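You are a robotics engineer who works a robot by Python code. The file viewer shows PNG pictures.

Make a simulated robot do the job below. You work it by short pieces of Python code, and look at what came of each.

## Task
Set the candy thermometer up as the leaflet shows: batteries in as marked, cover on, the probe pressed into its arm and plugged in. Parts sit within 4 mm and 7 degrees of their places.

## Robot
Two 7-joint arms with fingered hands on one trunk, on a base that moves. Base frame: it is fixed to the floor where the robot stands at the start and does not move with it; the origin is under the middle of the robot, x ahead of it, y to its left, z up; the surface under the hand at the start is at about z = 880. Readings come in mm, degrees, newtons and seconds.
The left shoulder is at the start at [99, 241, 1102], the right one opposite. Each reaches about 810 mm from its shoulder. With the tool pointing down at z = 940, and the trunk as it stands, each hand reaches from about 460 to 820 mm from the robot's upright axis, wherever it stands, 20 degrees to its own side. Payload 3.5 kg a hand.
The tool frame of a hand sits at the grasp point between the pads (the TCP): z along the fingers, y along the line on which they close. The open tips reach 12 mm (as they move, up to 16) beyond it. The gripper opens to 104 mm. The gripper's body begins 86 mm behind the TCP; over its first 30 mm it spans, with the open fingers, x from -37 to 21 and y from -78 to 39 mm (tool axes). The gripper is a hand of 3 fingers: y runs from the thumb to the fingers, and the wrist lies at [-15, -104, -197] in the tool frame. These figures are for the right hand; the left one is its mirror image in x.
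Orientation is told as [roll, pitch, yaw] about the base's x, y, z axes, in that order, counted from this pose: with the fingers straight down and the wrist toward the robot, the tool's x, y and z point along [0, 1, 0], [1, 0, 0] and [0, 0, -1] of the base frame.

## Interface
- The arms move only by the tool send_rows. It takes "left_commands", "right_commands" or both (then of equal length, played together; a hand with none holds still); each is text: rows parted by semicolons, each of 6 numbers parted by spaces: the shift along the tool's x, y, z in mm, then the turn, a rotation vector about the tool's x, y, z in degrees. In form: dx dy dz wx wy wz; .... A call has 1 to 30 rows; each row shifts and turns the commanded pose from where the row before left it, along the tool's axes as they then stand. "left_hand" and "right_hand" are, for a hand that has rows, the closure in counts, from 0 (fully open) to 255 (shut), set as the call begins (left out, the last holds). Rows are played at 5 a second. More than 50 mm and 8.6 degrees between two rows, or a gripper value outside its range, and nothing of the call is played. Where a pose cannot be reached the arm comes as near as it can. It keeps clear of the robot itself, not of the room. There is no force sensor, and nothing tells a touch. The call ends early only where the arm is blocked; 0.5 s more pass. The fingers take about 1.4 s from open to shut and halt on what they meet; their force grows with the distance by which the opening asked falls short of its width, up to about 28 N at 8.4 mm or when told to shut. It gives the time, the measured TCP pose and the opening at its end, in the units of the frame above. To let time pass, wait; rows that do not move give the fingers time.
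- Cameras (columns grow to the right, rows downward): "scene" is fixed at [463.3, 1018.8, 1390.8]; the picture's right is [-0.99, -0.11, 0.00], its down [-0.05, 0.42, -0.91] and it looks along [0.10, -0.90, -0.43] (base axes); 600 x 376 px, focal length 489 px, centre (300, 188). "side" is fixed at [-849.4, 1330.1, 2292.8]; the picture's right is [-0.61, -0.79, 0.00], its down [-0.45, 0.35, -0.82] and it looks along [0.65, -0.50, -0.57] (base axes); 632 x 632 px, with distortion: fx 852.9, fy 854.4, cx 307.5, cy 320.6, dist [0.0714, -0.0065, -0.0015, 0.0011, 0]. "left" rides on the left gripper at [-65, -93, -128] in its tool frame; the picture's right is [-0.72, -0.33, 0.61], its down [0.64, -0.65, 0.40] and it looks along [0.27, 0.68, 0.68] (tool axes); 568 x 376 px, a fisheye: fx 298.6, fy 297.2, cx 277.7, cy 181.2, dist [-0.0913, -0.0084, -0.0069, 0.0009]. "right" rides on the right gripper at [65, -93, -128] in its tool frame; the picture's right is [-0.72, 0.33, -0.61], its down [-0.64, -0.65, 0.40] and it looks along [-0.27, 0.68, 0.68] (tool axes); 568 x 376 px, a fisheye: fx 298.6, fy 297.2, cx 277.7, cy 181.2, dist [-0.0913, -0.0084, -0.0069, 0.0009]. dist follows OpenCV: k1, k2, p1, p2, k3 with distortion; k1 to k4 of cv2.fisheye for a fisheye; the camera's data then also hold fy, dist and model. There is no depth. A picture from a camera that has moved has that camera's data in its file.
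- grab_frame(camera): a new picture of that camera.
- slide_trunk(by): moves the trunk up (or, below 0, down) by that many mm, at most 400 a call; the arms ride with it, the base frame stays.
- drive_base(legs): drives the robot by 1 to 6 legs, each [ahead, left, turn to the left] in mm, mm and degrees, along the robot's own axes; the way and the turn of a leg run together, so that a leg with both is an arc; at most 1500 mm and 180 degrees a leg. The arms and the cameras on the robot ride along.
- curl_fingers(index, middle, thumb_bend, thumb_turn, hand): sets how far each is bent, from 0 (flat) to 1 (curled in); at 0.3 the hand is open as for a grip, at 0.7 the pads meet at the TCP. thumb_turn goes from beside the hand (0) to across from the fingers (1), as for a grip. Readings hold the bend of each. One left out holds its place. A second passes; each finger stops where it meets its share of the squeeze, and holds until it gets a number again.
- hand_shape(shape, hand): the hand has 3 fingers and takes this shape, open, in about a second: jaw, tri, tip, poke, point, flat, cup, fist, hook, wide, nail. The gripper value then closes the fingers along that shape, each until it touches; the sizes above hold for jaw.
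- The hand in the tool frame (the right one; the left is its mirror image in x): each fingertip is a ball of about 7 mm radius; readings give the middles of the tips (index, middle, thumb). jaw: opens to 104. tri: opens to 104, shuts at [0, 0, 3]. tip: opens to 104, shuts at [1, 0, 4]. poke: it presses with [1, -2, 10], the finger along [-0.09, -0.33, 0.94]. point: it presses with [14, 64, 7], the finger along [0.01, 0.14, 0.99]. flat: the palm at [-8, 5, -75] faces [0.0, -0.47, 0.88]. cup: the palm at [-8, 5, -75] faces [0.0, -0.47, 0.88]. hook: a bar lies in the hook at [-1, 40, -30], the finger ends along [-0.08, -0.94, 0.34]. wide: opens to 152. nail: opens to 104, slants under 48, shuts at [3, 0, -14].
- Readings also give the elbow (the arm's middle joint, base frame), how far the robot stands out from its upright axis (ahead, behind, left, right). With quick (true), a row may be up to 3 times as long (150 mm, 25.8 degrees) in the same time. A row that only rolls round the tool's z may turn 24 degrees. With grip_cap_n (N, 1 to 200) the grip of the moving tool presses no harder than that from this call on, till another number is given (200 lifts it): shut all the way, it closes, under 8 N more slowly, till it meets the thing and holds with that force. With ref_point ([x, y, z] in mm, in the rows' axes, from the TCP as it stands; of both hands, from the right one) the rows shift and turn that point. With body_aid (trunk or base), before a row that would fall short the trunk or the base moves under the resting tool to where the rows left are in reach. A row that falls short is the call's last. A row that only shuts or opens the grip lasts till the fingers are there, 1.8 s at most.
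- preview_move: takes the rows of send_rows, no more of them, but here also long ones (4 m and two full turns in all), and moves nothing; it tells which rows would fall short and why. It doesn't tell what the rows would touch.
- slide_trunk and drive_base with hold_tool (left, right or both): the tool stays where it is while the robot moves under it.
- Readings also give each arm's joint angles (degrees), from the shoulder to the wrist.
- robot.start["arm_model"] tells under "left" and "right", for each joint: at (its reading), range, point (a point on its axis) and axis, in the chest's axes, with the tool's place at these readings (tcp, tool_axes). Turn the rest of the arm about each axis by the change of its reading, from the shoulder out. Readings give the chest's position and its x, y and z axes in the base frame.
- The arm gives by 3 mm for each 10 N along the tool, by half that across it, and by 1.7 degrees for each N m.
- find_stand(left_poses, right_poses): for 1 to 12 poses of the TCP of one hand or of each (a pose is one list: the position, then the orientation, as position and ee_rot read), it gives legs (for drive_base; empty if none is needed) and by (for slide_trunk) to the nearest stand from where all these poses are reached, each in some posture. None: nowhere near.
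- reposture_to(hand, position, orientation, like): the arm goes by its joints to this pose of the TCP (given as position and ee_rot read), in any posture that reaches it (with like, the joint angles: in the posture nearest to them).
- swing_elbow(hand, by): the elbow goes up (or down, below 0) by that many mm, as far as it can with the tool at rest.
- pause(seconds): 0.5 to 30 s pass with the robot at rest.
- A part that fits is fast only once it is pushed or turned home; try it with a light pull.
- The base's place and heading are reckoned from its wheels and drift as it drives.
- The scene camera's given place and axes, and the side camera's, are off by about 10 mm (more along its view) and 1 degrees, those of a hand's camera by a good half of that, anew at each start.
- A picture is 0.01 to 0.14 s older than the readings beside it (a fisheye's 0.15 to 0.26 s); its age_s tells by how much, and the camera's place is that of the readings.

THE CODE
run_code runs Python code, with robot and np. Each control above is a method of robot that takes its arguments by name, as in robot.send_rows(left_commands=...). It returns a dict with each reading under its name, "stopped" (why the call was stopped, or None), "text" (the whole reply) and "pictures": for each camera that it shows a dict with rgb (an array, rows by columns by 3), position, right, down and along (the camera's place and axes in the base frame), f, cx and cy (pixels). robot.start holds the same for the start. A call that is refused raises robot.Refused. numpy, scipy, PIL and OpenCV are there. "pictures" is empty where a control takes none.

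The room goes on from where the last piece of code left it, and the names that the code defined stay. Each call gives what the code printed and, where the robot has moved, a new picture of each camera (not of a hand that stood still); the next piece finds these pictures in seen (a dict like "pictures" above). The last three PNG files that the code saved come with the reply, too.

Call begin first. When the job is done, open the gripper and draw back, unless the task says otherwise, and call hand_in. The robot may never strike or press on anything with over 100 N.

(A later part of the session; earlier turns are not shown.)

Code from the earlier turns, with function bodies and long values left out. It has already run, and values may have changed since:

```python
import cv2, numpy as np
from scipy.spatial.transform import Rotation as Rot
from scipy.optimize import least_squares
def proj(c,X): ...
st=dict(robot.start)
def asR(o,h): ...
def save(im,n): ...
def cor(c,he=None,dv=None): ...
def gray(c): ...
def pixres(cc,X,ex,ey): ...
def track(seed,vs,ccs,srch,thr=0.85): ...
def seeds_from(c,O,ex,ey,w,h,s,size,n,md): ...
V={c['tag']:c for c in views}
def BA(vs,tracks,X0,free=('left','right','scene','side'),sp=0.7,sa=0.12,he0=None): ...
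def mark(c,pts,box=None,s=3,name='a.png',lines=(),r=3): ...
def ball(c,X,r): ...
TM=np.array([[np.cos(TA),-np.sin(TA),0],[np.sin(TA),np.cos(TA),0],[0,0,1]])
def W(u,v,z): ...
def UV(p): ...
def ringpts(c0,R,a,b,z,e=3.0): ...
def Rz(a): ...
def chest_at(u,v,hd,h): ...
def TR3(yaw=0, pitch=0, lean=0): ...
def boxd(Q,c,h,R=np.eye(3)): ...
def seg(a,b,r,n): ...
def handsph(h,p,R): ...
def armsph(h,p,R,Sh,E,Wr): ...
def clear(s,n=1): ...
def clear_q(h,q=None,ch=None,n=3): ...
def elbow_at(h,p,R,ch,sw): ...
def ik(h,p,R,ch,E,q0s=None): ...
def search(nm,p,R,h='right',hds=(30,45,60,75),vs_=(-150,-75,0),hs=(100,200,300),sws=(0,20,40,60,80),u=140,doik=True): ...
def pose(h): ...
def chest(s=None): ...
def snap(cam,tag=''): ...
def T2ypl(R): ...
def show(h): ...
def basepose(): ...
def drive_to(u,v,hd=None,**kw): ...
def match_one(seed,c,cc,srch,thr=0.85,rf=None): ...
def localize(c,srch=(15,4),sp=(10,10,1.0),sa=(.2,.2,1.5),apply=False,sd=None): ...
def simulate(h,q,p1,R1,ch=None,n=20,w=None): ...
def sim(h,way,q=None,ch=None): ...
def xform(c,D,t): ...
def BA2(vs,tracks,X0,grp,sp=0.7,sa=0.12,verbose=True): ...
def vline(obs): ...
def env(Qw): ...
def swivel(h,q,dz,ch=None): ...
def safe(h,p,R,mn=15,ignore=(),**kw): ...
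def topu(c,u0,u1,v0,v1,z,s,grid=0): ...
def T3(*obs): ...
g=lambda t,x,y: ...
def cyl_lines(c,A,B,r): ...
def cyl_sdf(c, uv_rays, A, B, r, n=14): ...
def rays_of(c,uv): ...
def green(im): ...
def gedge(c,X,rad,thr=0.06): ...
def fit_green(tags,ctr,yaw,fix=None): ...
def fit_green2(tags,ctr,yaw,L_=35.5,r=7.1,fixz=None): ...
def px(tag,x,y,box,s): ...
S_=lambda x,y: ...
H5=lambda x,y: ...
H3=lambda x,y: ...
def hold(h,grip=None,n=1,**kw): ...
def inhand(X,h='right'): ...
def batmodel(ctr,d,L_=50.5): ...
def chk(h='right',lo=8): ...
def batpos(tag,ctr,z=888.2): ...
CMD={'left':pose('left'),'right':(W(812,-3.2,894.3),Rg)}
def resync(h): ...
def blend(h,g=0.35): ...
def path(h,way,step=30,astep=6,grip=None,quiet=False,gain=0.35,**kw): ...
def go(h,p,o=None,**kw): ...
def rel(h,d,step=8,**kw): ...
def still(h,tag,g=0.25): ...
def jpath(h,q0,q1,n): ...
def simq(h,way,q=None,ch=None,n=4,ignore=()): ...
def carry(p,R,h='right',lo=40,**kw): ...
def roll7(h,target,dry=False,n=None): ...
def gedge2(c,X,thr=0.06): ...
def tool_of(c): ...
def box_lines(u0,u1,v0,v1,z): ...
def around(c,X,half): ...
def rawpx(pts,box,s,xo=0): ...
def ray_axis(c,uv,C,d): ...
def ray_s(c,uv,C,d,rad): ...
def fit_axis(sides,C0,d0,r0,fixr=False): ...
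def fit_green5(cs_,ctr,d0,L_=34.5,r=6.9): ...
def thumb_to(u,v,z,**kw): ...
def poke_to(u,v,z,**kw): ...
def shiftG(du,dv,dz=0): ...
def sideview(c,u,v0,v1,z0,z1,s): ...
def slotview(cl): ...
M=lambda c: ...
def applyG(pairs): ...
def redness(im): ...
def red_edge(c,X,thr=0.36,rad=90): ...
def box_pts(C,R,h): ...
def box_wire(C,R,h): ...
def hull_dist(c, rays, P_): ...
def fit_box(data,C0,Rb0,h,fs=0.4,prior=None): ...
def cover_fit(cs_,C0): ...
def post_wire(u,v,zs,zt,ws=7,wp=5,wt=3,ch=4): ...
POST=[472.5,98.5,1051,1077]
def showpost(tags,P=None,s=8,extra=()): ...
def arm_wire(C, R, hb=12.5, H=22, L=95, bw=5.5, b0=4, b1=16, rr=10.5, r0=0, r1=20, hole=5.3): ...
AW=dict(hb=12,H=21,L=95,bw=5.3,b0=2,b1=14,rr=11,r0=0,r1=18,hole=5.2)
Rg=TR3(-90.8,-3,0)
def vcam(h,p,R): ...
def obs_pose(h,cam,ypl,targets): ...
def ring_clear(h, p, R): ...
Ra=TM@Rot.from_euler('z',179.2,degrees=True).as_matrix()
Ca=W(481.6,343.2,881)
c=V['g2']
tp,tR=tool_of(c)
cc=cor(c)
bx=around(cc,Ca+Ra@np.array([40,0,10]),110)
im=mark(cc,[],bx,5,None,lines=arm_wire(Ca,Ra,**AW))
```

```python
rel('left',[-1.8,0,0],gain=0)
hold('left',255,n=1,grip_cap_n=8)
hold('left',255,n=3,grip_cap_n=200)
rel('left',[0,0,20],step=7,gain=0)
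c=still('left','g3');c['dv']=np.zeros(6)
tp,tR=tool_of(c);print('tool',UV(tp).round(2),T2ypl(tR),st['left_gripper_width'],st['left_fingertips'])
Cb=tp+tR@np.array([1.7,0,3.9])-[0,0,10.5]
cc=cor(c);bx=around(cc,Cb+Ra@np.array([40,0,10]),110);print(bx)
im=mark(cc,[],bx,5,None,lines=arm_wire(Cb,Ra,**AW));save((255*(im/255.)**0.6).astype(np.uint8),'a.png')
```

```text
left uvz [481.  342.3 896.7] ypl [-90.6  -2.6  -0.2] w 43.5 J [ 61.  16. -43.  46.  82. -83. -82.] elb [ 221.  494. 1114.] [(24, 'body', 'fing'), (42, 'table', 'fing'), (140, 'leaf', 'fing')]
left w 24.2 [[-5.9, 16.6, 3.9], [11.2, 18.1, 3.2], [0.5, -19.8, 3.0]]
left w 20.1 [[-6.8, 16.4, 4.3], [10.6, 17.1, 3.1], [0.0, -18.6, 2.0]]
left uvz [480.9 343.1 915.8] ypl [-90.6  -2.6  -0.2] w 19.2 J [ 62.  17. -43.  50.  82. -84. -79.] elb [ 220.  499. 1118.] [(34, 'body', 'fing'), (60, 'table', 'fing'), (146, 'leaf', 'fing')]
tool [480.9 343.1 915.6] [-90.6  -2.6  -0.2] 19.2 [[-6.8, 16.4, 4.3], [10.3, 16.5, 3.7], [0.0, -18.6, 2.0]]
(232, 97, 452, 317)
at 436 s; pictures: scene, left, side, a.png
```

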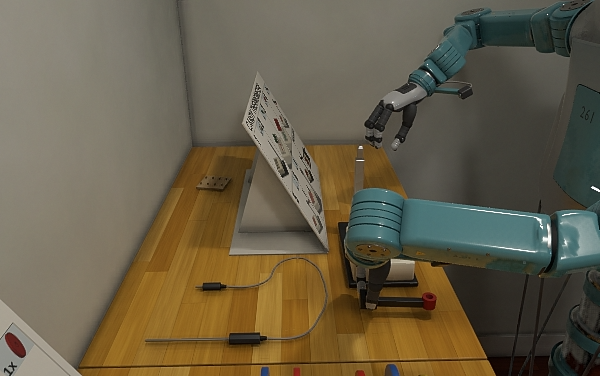

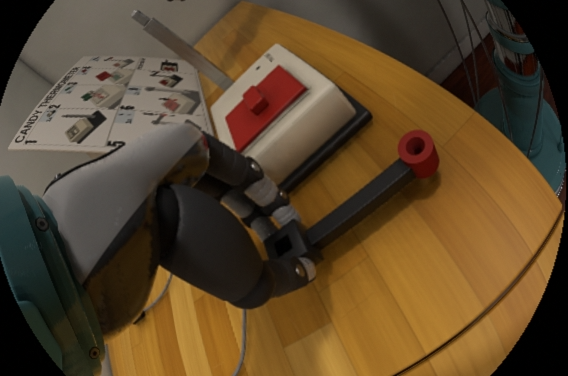

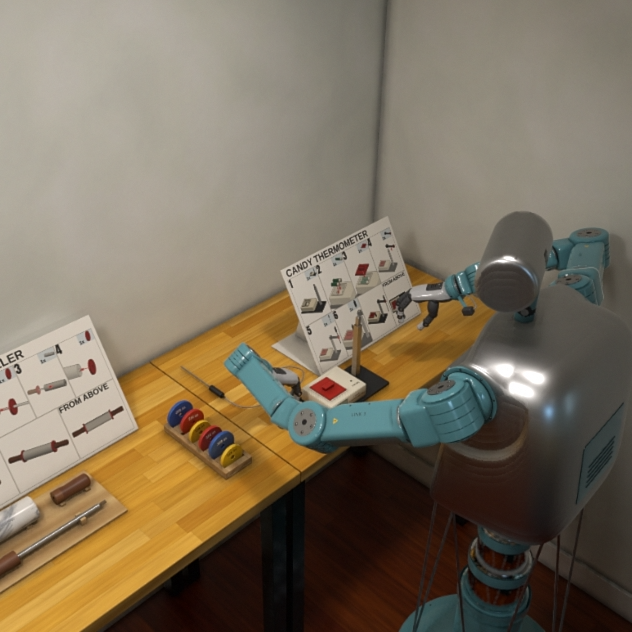

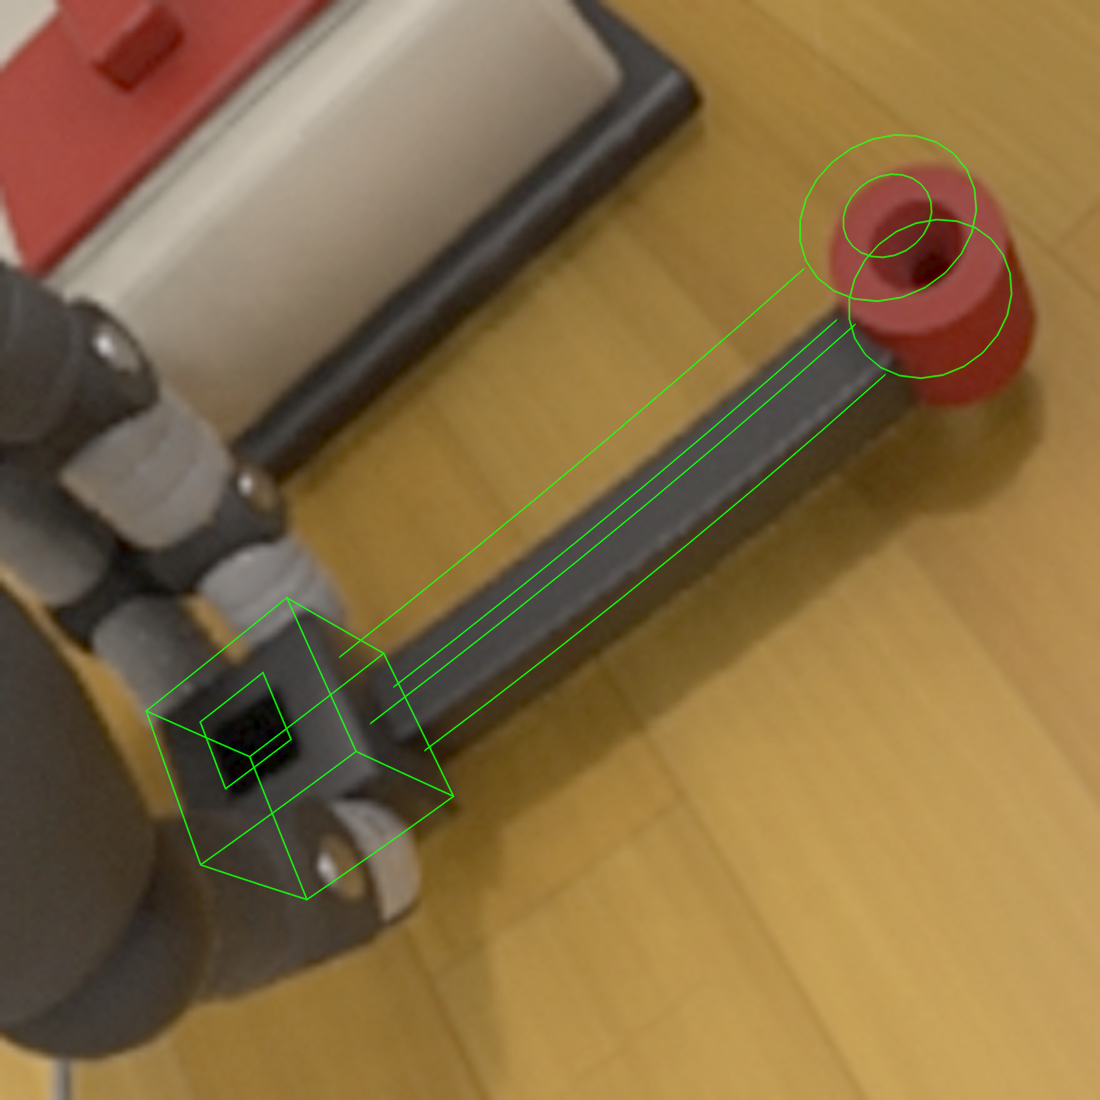

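```python
carry(W(480,343,1000),Rg,h='left',lo=17,step=15,ignore=('table',))
carry(W(462,280,1112),TR3(-45,-3,0),h='left',lo=17,step=18,astep=5)
carry(W(472.5,97,1112),TR3(-2,-3,0),h='left',lo=17,step=18,astep=5)
c=still('left','g4');d=snap('right','g4R')
localize(c,srch=(4,2),sp=(2,2,1),sa=(.2,.2,.3));localize(d,srch=(4,2),sp=(2,2,1),sa=(.2,.2,.3))
mark(cor(c),[],None,2,'a.png',lines=post_wire(*POST));mark(cor(d),[],None,2,'b.png',lines=post_wire(*POST))
```

```text
left uvz [ 478.9  343.5 1001.9] ypl [-91.2  -3.1  -0.1] w 18.7 J [ 67.  20. -42.  58.  86. -91. -70.] elb [ 228.  515. 1147.] [(105, 'body', 'fing'), (145, 'table', 'fing'), (170, 'leaf', 'fing')]
left uvz [ 461.2  280.5 1111.2] ypl [-45.   -3.1   0.2] w 18.6 J [ 67.  24. -42.  98.  62. -86.   4.] elb [ 219.  532. 1151.] [(154, 'post', 'fing'), (160, 'wedge', 'fing'), (177, 'leaf', 'fing')]
left uvz [ 473.5   97.5 1113.8] ypl [-1.9 -3.1  0.1] w 18.6 J [ 83.  -8. -67.  79.  34. -96.  64.] elb [ 267.  362. 1213.] [(68, 'post', 'fing'), (140, 'leaf', 'fing'), (143, 'wedge', 'fing')]
  joints differ from the prediction by 9.635916782701415
loc n 42 med 0.12 duvz [-0.63 -1.57 -0.64] rot [ 0.04 -0.2   0.01]
loc n 16 med 0.12 duvz [0.82 0.31 0.79] rot [-0.06  0.04 -0.05]
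at 443 s; pictures: scene, left, side, a.png, b.png
```

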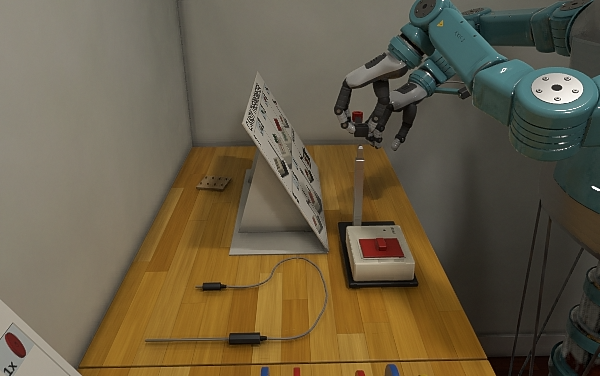

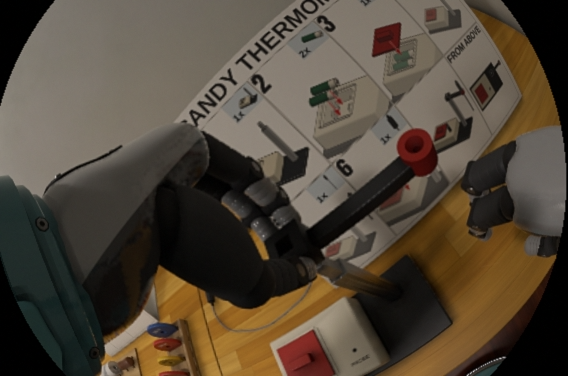

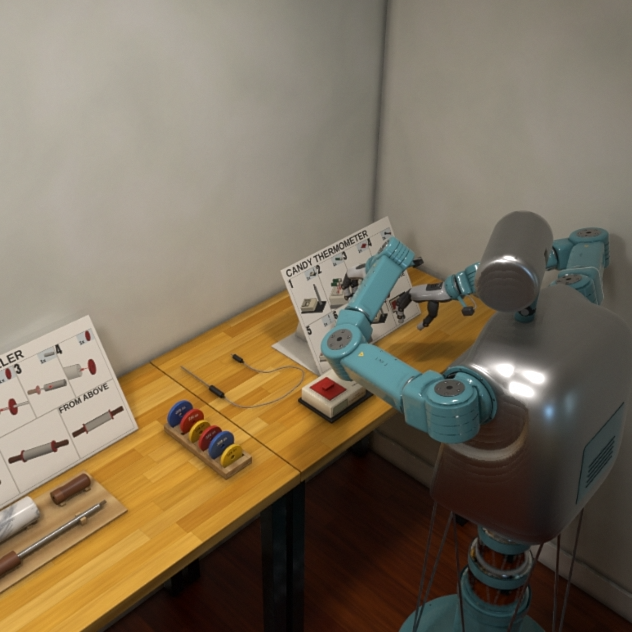

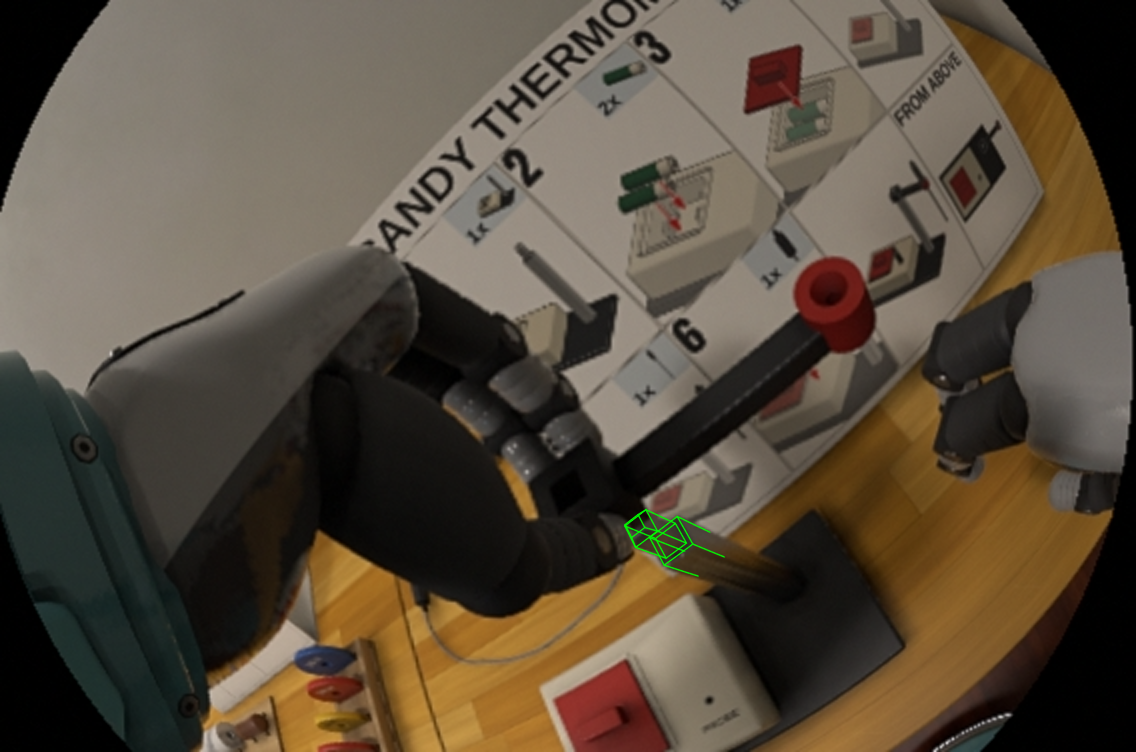

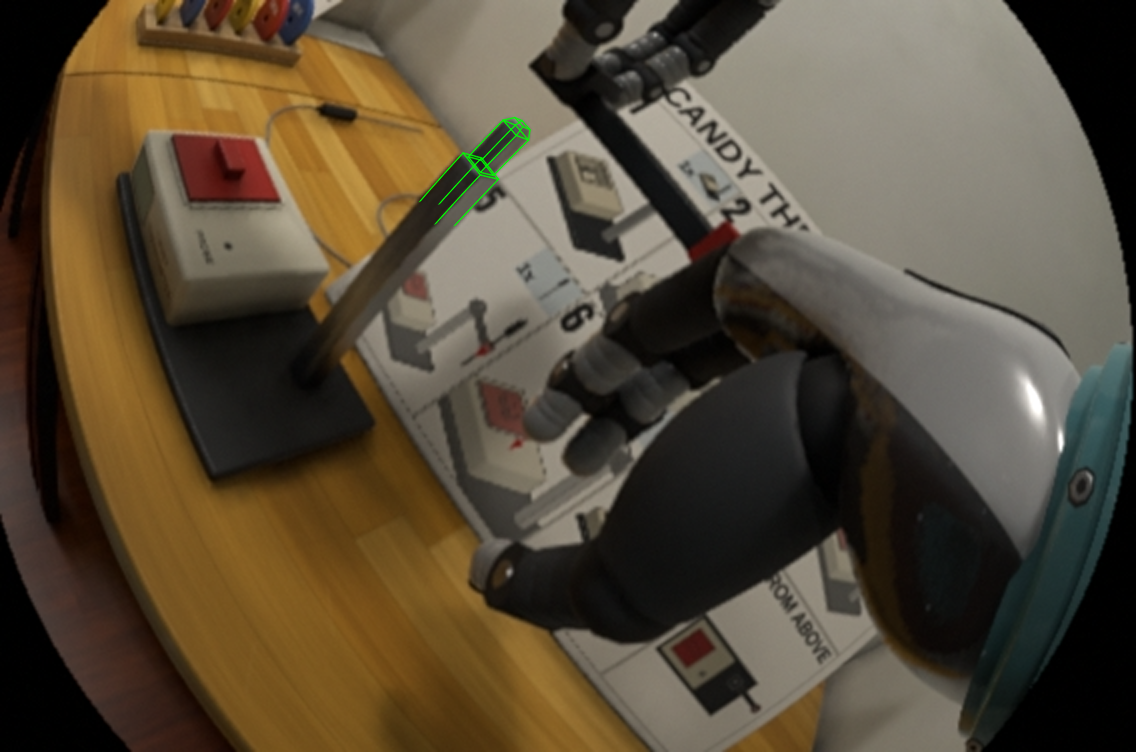

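```python
from scipy.ndimage import map_coordinates
def _hit_box(o,d,lo,hi):
    with np.errstate(divide='ignore',invalid='ignore'):
        t0=(lo-o)/d;t1=(hi-o)/d
    a=np.minimum(t0,t1).max(1);b=np.maximum(t0,t1).min(1);return (b>a)&(a<1)&(b>0)&(a>0)
def arm_samples(m,cam_l):
    # returns a list of (kind, parameters) that are visible from cam_l (the camera in part axes)
    out=[];hb,H,L,bw,b0,b1,rr,r0,r1,hole=[m[k] for k in('hb','H','L','bw','b0','b1','rr','r0','r1','hole')]
    def segm(f,n):
        for t in np.linspace(0.12,0.88,n):out.append((f,t))
    for zf in(0,1):
        for s in(-1,1):
            segm(lambda m,t,s=s,zf=zf:[s*m['hb'],(2*t-1)*m['hb'],zf*m['H']],7);segm(lambda m,t,s=s,zf=zf:[(2*t-1)*m['hb'],s*m['hb'],zf*m['H']],7)
            segm(lambda m,t,s=s,zf=zf:[m['hb']+t*(m['L']-m['rr']-m['hb']),s*m['bw'],m['b1'] if zf else m['b0']],16)
    for s in(-1,1):
        segm(lambda m,t,s=s:[s*m['hole'],(2*t-1)*m['hole'],m['H']],4);segm(lambda m,t,s=s:[(2*t-1)*m['hole'],s*m['hole'],m['H']],4)
        for s2 in(-1,1):segm(lambda m,t,s=s,s2=s2:[s*m['hb'],s2*m['hb'],t*m['H']],6)
    for t in np.linspace(0,1,30,endpoint=False):
        out.append((lambda m,t:[m['L']+m['rr']*np.cos(t*6.2832),m['rr']*np.sin(t*6.2832),m['r1']],t))
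        out.append((lambda m,t:[m['L']+m['rr']*np.cos(t*6.2832),m['rr']*np.sin(t*6.2832),m['r0']],t))
    for t in np.linspace(0,1,16,endpoint=False):
        out.append((lambda m,t:[m['L']+m.get('fun',5.6)*np.cos(t*6.2832),m.get('fun',5.6)*np.sin(t*6.2832),m['r1']],t))
    dx,dy=cam_l[0]-L,cam_l[1];a0=np.arctan2(dy,dx);da=np.arccos(min(1,rr/np.hypot(dx,dy)))
    for s in(-1,1):segm(lambda m,t,a=a0+s*da:[m['L']+m['rr']*np.cos(a),m['rr']*np.sin(a),m['r0']+t*(m['r1']-m['r0'])],5)
    X=np.array([f(m,t) for f,t in out]);d=X-cam_l;o=np.tile(cam_l,(len(X),1));e=0.25
    hid=_hit_box(o,d,np.array([-hb+e,-hb+e,e]),np.array([hb-e,hb-e,H-e]))|_hit_box(o,d,np.array([hb,-bw+e,b0+e]),np.array([L-rr,bw-e,b1-e]))
    ts=np.linspace(0.7,0.998,150);Pn=cam_l+ts[:,None,None]*d[None]
    hid|=((np.hypot(Pn[...,0]-L,Pn[...,1])<rr-e)&(Pn[...,2]>r0+e)&(Pn[...,2]<r1-e)).any(0)
    return [x for x,h_ in zip(out,hid) if not h_]
def edge_search(c,q,n,rng,gam=0.6,thr=6):
    if '_g' not in c: c['_g']=255*(c['rgb'].astype(float)/255)**gam
    im=c['_g'];s=np.arange(-rng-1,rng+1.01,0.25);t=np.array([-n[1],n[0]])
    pr=0
    for k in(-1,0,1):
        P_=q+k*t+s[:,None]*n;pr=pr+np.stack([map_coordinates(im[...,j],[P_[:,1],P_[:,0]],order=1,mode='nearest') for j in range(3)],1)/3
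    g=np.linalg.norm(pr[6:]-pr[:-6],axis=1)/1.5;ss=s[3:-3];i=np.argmax(g*np.exp(-0.5*(ss/(rng*1.2))**2))
    while 0<i<len(g)-1 and (g[i+1]>g[i] or g[i-1]>g[i]): i+=1 if g[i+1]>g[i] else -1
    if i in(0,len(g)-1) or g[i]<thr:return None
    a,b=max(0,i-3),min(len(g),i+4);w=np.clip(g[a:b]-0.6*g[i],0,None)
    return float((w*ss[a:b]).sum()/w.sum()),g[i]
def fit_arm(cams,C,R,m,free=(),rngs=(6,4,2.5,2),prior=(5,5,5,8,8,8),verbose=True):
    m=dict(m)
    for rng in rngs:
        obs=[]
        for c in cams:
            S=arm_samples(m,R.T@(c['position']-C));X=np.array([f(m,t) for f,t in S])@R.T+C;X2=np.array([f(m,t+0.005) for f,t in S])@R.T+C
            q=proj(c,X);tn=proj(c,X2)-q;tn/=np.linalg.norm(tn,axis=1)[:,None]+1e-9;nn=np.c_[-tn[:,1],tn[:,0]];keep=[]
            for i in range(len(S)):
                if not(3<q[i,0]<c['rgb'].shape[1]-3 and 3<q[i,1]<c['rgb'].shape[0]-3):continue
                if 'mask' in c and c['mask'](q[i]):continue
                r=edge_search(c,q[i],nn[i],rng)
                if r:keep.append((S[i],q[i]+r[0]*nn[i],nn[i],min(1,r[1]/20)))
            obs.append((c,keep))
        def geo(x):
            mm=dict(m)
            for k,d in zip(free,x[6:]):mm[k]=m[k]+d
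            return C+x[:3],Rot.from_rotvec(x[3:6],degrees=True).as_matrix()@R,mm
        def f(x):
            C_,R_,mm=geo(x);o=[]
            for c,keep in obs:
                if not keep:continue
                X=np.array([k[0][0](mm,k[0][1]) for k in keep])@R_.T+C_
                o.append(((proj(c,X)-np.array([k[1] for k in keep]))*np.array([k[2] for k in keep])).sum(1)*np.array([k[3] for k in keep]))
            return np.r_[np.concatenate(o),0.4*x[:6]/np.array(prior),0.1*x[6:]]
        s=least_squares(f,np.zeros(6+len(free)),loss='cauchy',f_scale=max(0.35,rng/5));C,R,m=geo(s.x)
    if verbose:print('arm',np.array2string(UV(C),precision=2),'rpy',np.array2string(Rot.from_matrix(TM.T@R).as_euler('xyz',degrees=True),precision=2),'n',[len(k) for _,k in obs],'inl',np.mean(np.abs(s.fun)<0.5).round(2),{k:round(m[k],2) for k in free})
    return C,R,m
AW.update(b0=1,b1=12)
C1,R1,m1=fit_arm([cor(V[t]) for t in('g1','g2','l10')],Ca,Ra,AW,free=('hb','H','L','bw','b0','b1','rr','r0','r1','hole'),rngs=(3,2,2))
C1,R1,m2=fit_arm([cor(V[t]) for t in('g2',)],C1,R1,m1,rngs=(3,2,2))
cc=cor(V['g2']);im=mark(cc,[],(237,96,457,316),5,None,lines=arm_wire(C1,R1,**m1));save((255*(im/255.)**0.6).astype(np.uint8),'a.png')
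```

```text
arm [482.68 343.52 881.34] rpy [ -0.37  -0.04 179.31] n [175, 176, 161] inl 0.64 {'hb': np.float64(12.66), 'H': np.float64(19.4), 'L': np.float64(95.19), 'bw': np.float64(5.92), 'b0': np.float64(1.78), 'b1': np.float64(11.14), 'rr': np.float64(10.92), 'r0': np.float64(0.36), 'r1': np.float64(17.66), 'hole': np.float64(5.09)}
arm [482.77 343.03 881.23] rpy [ -1.17  -0.18 178.98] n [177] inl 0.8 {}
at 443 s; pictures: a.png
```

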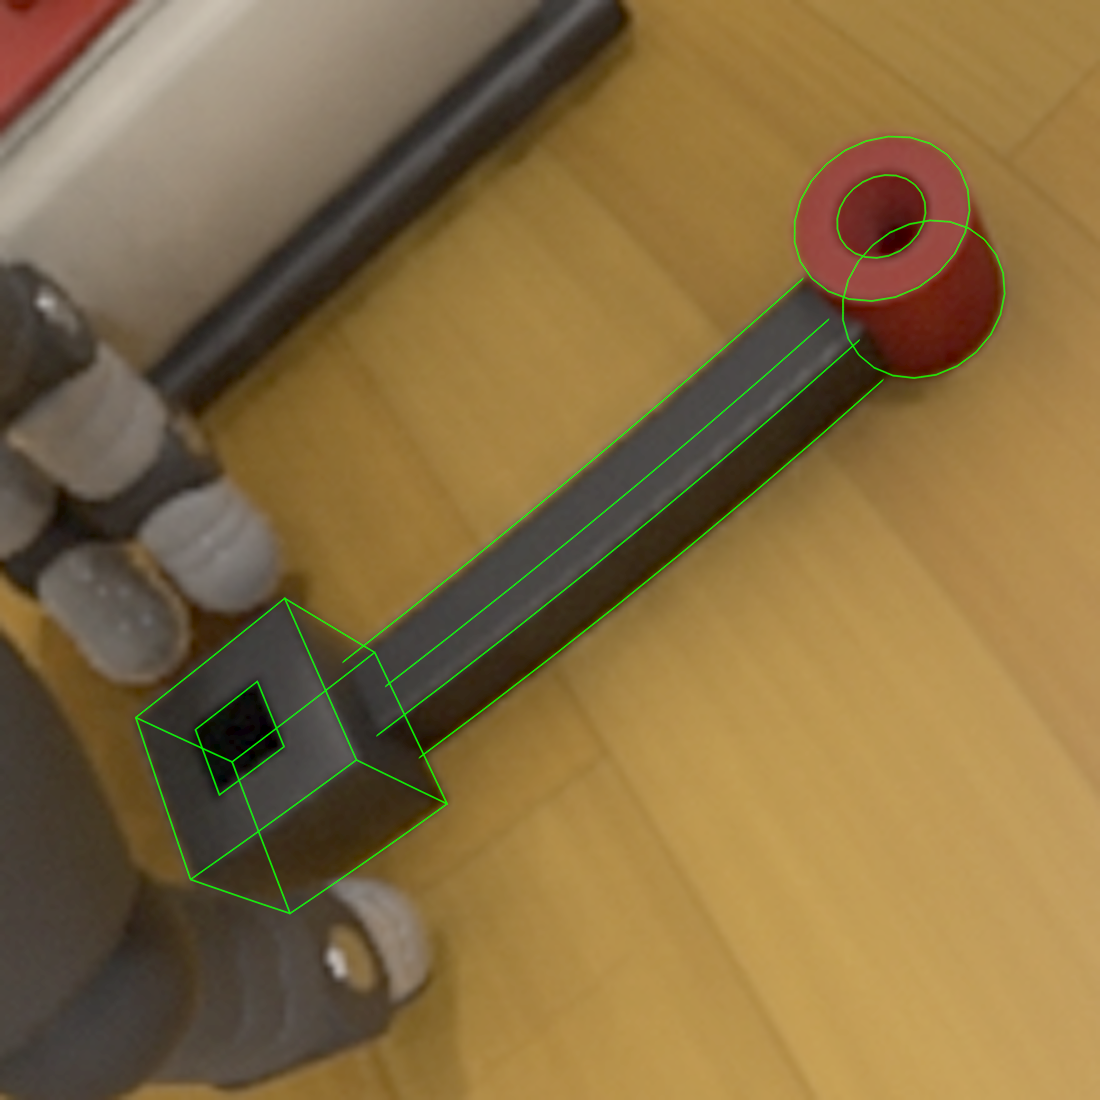

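```python
AW=dict(hb=12.6,H=19.7,L=95.1,bw=5.9,b0=1.8,b1=11.4,rr=10.9,r0=0.3,r1=17.8,hole=5.1)
c3=V['g3'];tp3,tR3=tool_of(c3)
C3,R3,_=fit_arm([cor(c3)],Cb+TM@np.array([0,1.2,0]),Rz(-2.5)@Ra,AW,rngs=(8,6,4,2.5,2))
print('in tool',tR3.T@(C3-tp3))
tp4,tR4=tool_of(V['g4']);C4=tp4+tR4@tR3.T@(C3-tp3);R4=tR4@tR3.T@R3
C4a,R4a,_=fit_arm([cor(V['g4'])],C4,R4,AW,rngs=(4,2.5,2))
C4,R4,_=fit_arm([cor(V['g4']),cor(V['g4R'])],C4,R4,AW,rngs=(4,2.5,2))
print('in tool',tR4.T@(C4-tp4),'tool',UV(tp4),T2ypl(tR4))
def showarm(tags,C,R,extra=(),half=90,s=4,x=40,name='a.png'):
    ims=[]
    for t in tags:
        cc=cor(V[t]);im=mark(cc,[],around(cc,C+R@np.array([x,0,5]),half),s,None,lines=arm_wire(C,R,**AW)+list(extra));ims.append((255*(im/255.)**0.6).astype(np.uint8))
    save(np.hstack(ims),name)
showarm(['g4','g4R'],C4,R4,post_wire(*POST),half=100)
```

```text
arm [482.71 345.01 901.04] rpy [ -1.06   0.72 177.48] n [164] inl 0.85 {}
in tool [ 1.9 -2.6 14.5]
arm [ 472.25   96.93 1096.96] rpy [ -0.32   1.29 -92.68] n [165] inl 0.8 {}
arm [ 472.11   96.89 1097.12] rpy [ -0.73   1.13 -92.82] n [167, 135] inl 0.61 {}
in tool [ 0.4 -1.9 15.9] tool [ 473.1   96.4 1113.1] [-1.9 -3.1  0. ]
at 443 s; pictures: a.png
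```

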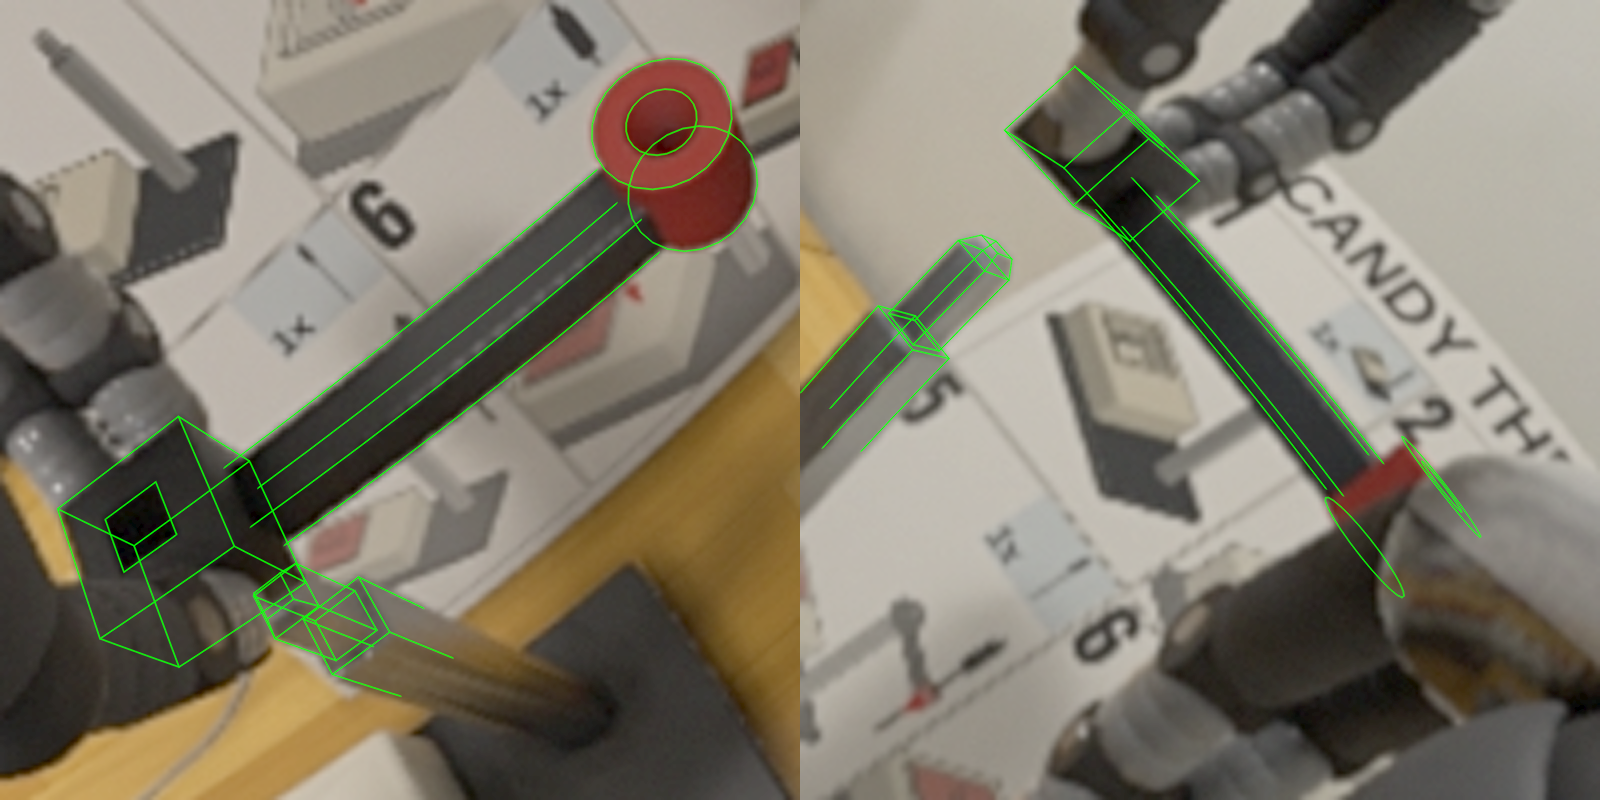

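```python
INH={}
def set_inh(h,c,C,R):
    tp,tR=tool_of(c);INH[h]=(tR.T@(C-tp),tR.T@R)
def part_now(h,c):
    tp,tR=tool_of(c);return tp+tR@INH[h][0],tR@INH[h][1]
def nudge(h,C,R,Ct,Rt,**kw):
    # move the commanded pose by the rigid motion that takes the part from (C,R) to (Ct,Rt)
    D=Rt@R.T;p,Rc=CMD[h];kw.setdefault('gain',0);kw.setdefault('step',6);kw.setdefault('astep',2)
    return go(h,Ct+D@(p-C),D@Rc,**kw)
set_inh('left',V['g4'],C4,R4)
Rt=TM@Rz(-90)
nudge('left',C4,R4,W(472.5,98.5,1082),Rt)
def look2(tag,g=0):
    c=still('left',tag,g);d=snap('right',tag+'R')
    localize(c,srch=(4,2),sp=(2,2,1),sa=(.2,.2,.3));localize(d,srch=(4,2),sp=(2,2,1),sa=(.2,.2,.3));return c,d
c,d=look2('g5');C5,R5=part_now('left',c)
fit_arm([cor(c)],C5,R5,AW,rngs=(4,2.5,2))
C5,R5,_=fit_arm([cor(c),cor(d)],C5,R5,AW,rngs=(4,2.5,2))
showarm(['g5','g5R'],C5,R5,post_wire(*POST),half=50,s=8,x=5)
save(topu(cor(V['g4']),380,520,50,290,890,4,20),'b.png')
```

```text
left uvz [ 471.5   99.1 1099.1] ypl [ 0.7 -3.6 -1.2] w 18.6 J [ 84.  -6. -72.  80.  36. -94.  71.] elb [ 270.  371. 1221.] [(54, 'post', 'fing'), (132, 'leaf', 'fing'), (136, 'wedge', 'fing')]
loc n 39 med 0.12 duvz [-1.05 -1.09 -1.07] rot [-0.02 -0.28  0.04]
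loc n 15 med 0.12 duvz [0.7  0.35 1.14] rot [-0.12  0.06 -0.04]
arm [ 472.34   97.1  1081.91] rpy [  0.46  -0.33 -91.08] n [167] inl 0.78 {}
arm [ 471.55   97.06 1083.11] rpy [  0.55   0.63 -90.4 ] n [164, 116] inl 0.6 {}
at 445 s; pictures: scene, left, side, a.png, b.png
```

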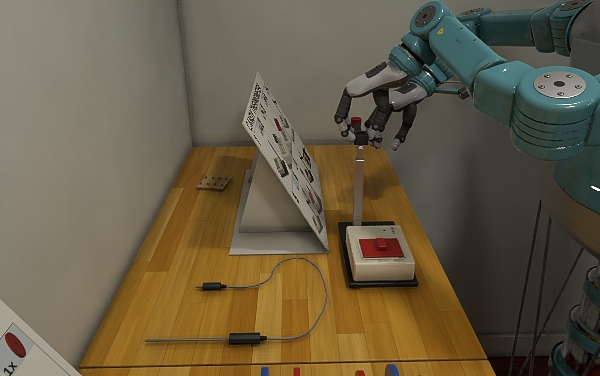

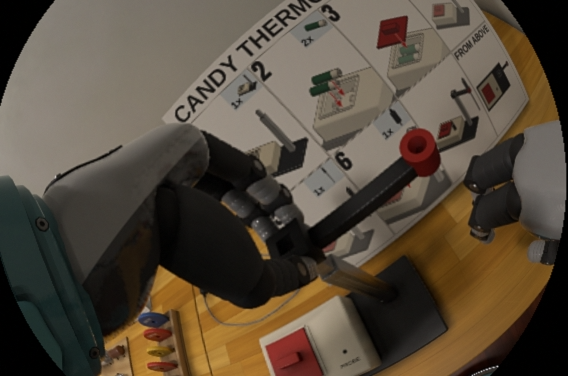

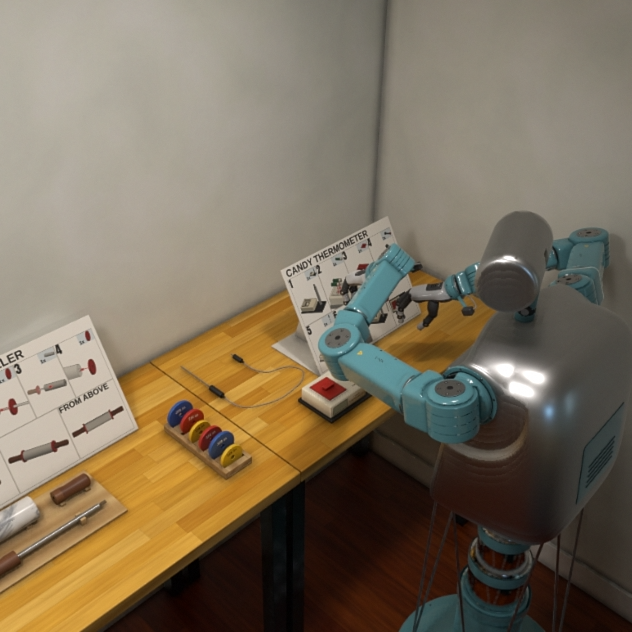

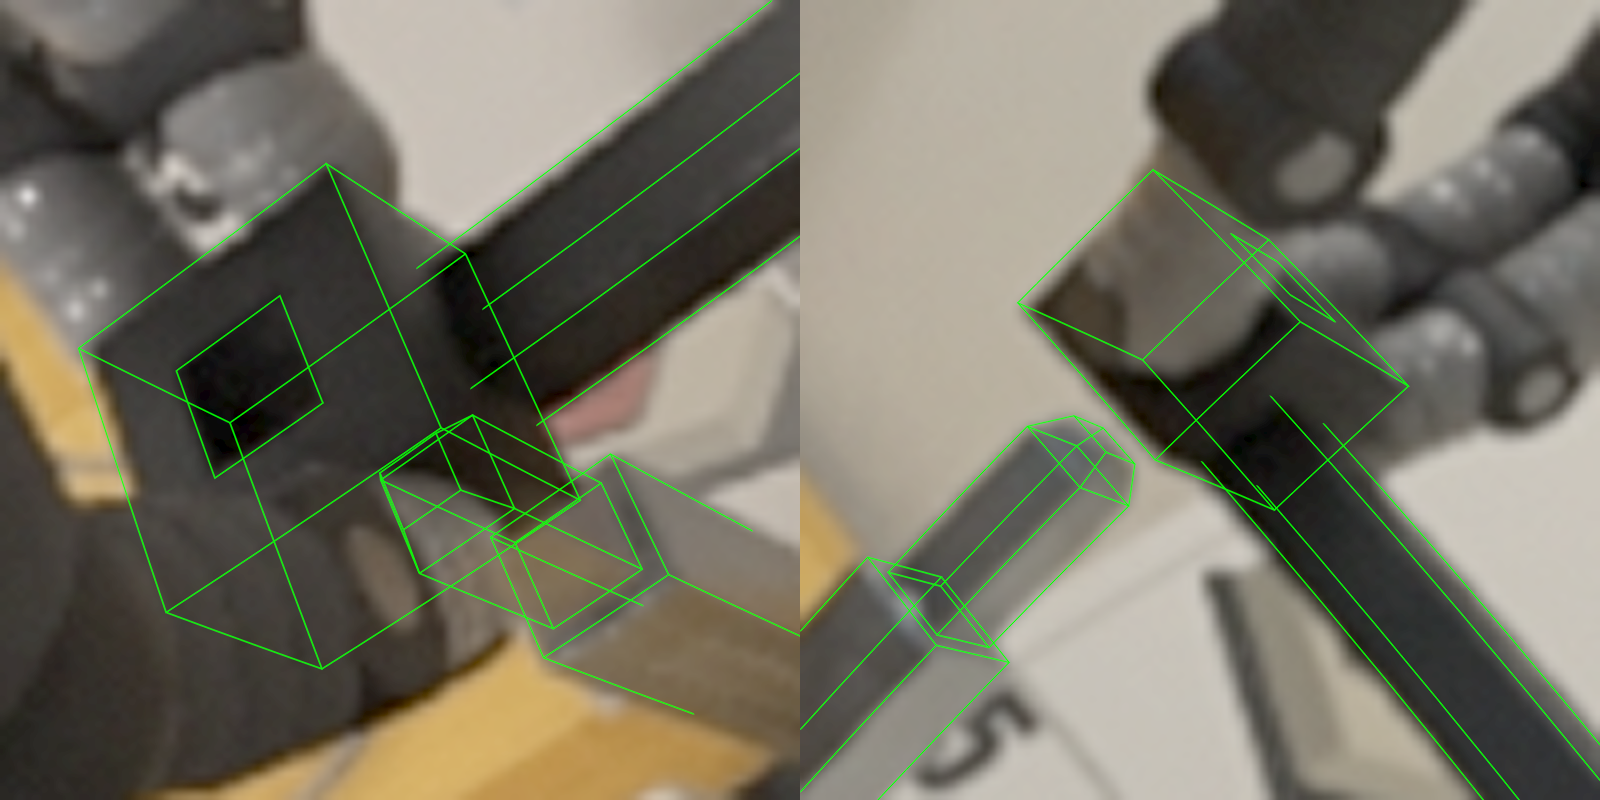

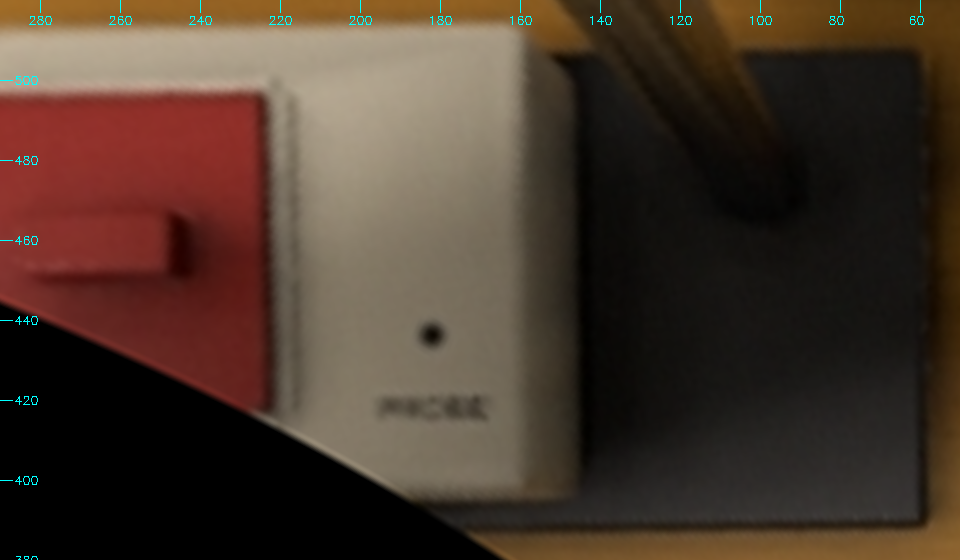

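```python
rel('left',[0.6,1.3,-3],gain=0,step=3)
c,d=look2('g6');C6,R6=part_now('left',c)
fit_arm([cor(c)],C6,R6,AW,rngs=(4,2.5,2))
C6,R6,_=fit_arm([cor(c),cor(d)],C6,R6,AW,rngs=(4,2.5,2))
showarm(['g6','g6R'],C6,R6,post_wire(*POST),half=50,s=8,x=5)
```

```text
left uvz [ 472.7   99.9 1093.9] ypl [ 0.7 -3.6 -1.2] w 16.1 J [ 86.  -5. -75.  80.  39. -92.  73.] elb [ 268.  379. 1226.] [(50, 'post', 'fing'), (131, 'leaf', 'fing'), (135, 'wedge', 'fing')]
loc n 38 med 0.11 duvz [-0.74 -0.75  0.17] rot [ 0.06 -0.21  0.06]
loc n 14 med 0.11 duvz [0.66 0.28 1.1 ] rot [-0.1   0.06 -0.03]
arm [ 461.99   97.67 1087.71] rpy [ -4.66   5.41 -84.77] n [71] inl 0.57 {}
arm [ 465.09   97.61 1081.49] rpy [ -7.46   2.1  -86.9 ] n [68, 85] inl 0.5 {}
at 446 s; pictures: scene, left, side, a.png
```

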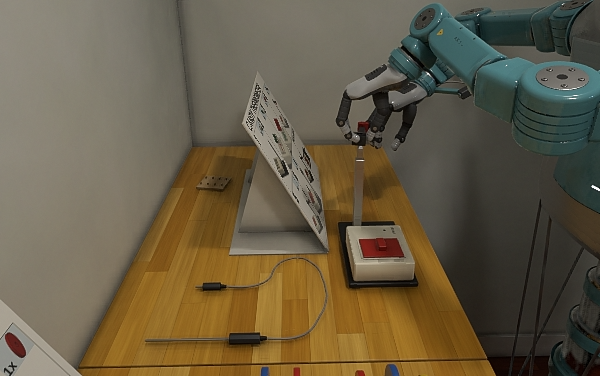

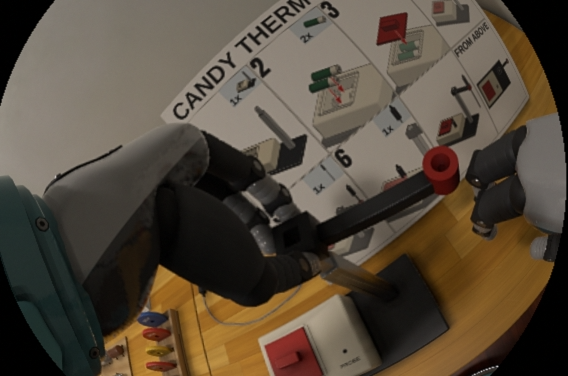

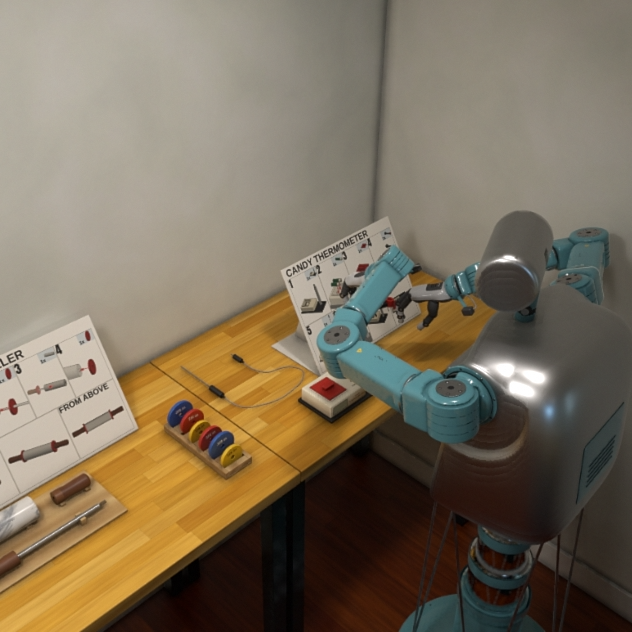

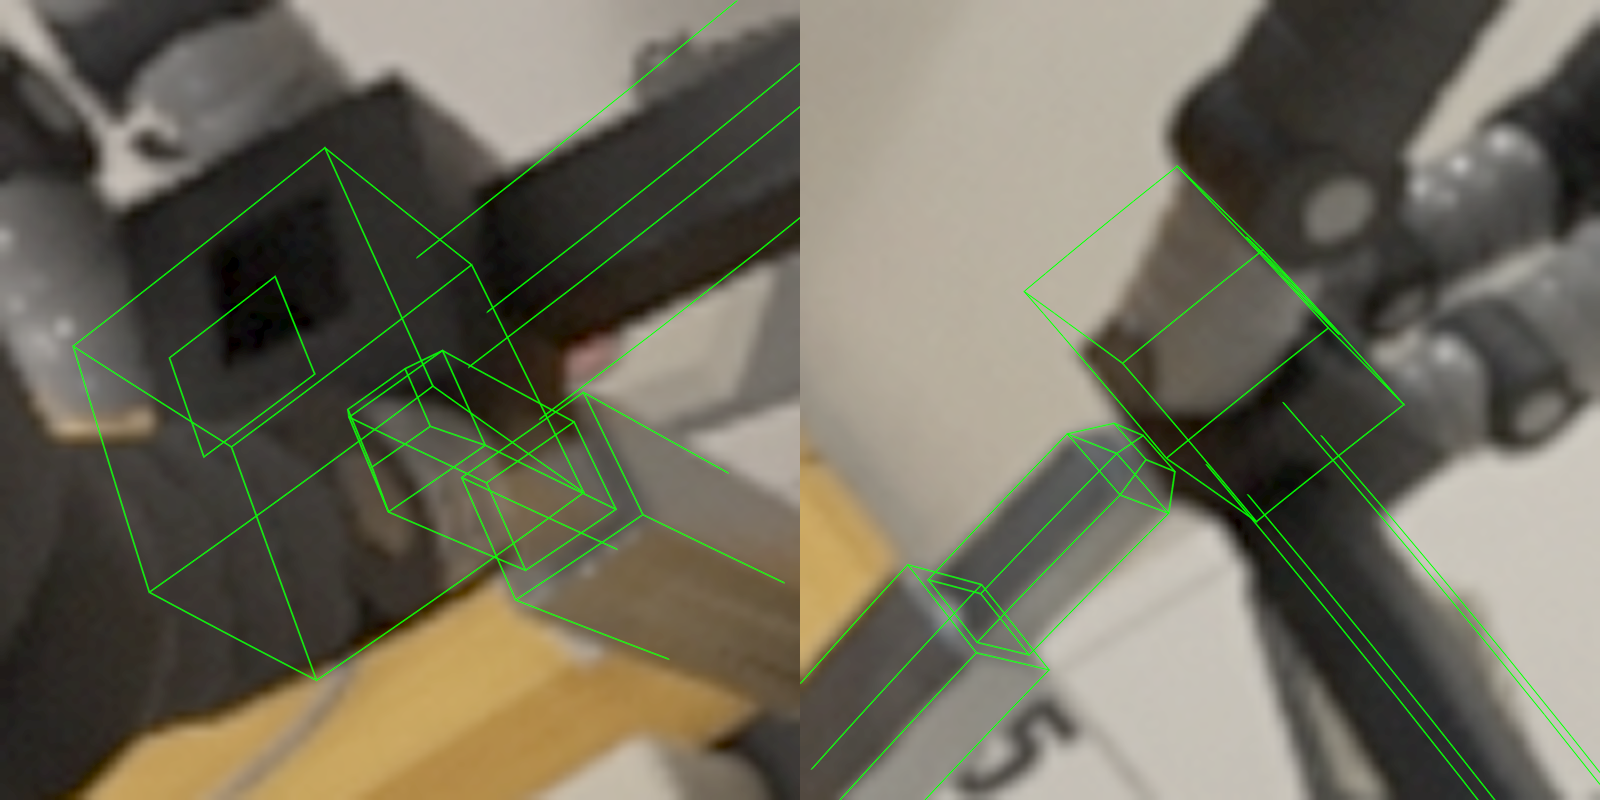

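```python
print(st['left_fingertips'],st['left_bend'],st['left_gripper_width'])
c,d=V['g6'],V['g6R'];C6,R6=part_now('left',c)
best=None
C6b,R6b,_=fit_arm([cor(c),cor(d)],C6+TM@np.array([1,-5,0]),Rz(-12)@R6,AW,rngs=(10,8,6,4,2.5,2),prior=(8,8,8,15,15,15))
tp,tR=tool_of(c);print('in tool',tR.T@(C6b-tp))
showarm(['g6','g6R'],C6b,R6b,post_wire(*POST),half=100)
a=np.hstack([V['g6']['rgb'][120:300,220:480],seen['left']['rgb'][120:300,220:480]])
save(cv2.resize((255*(a/255.)**0.6).astype(np.uint8),None,fx=3,fy=3,interpolation=cv2.INTER_CUBIC),'b.png')
```

```text
[[-8.6, 16.8, 5.0], [11.4, 8.6, 1.2], [-4.4, -17.0, 1.7]] [0.62, 0.7, 0.61, 0.99] 16.6
arm [ 474.04   94.27 1079.69] rpy [   1.34    4.9  -100.63] n [163, 122] inl 0.64 {}
in tool [-4.6  0.9 14.6]
at 446 s; pictures: a.png, b.png
```

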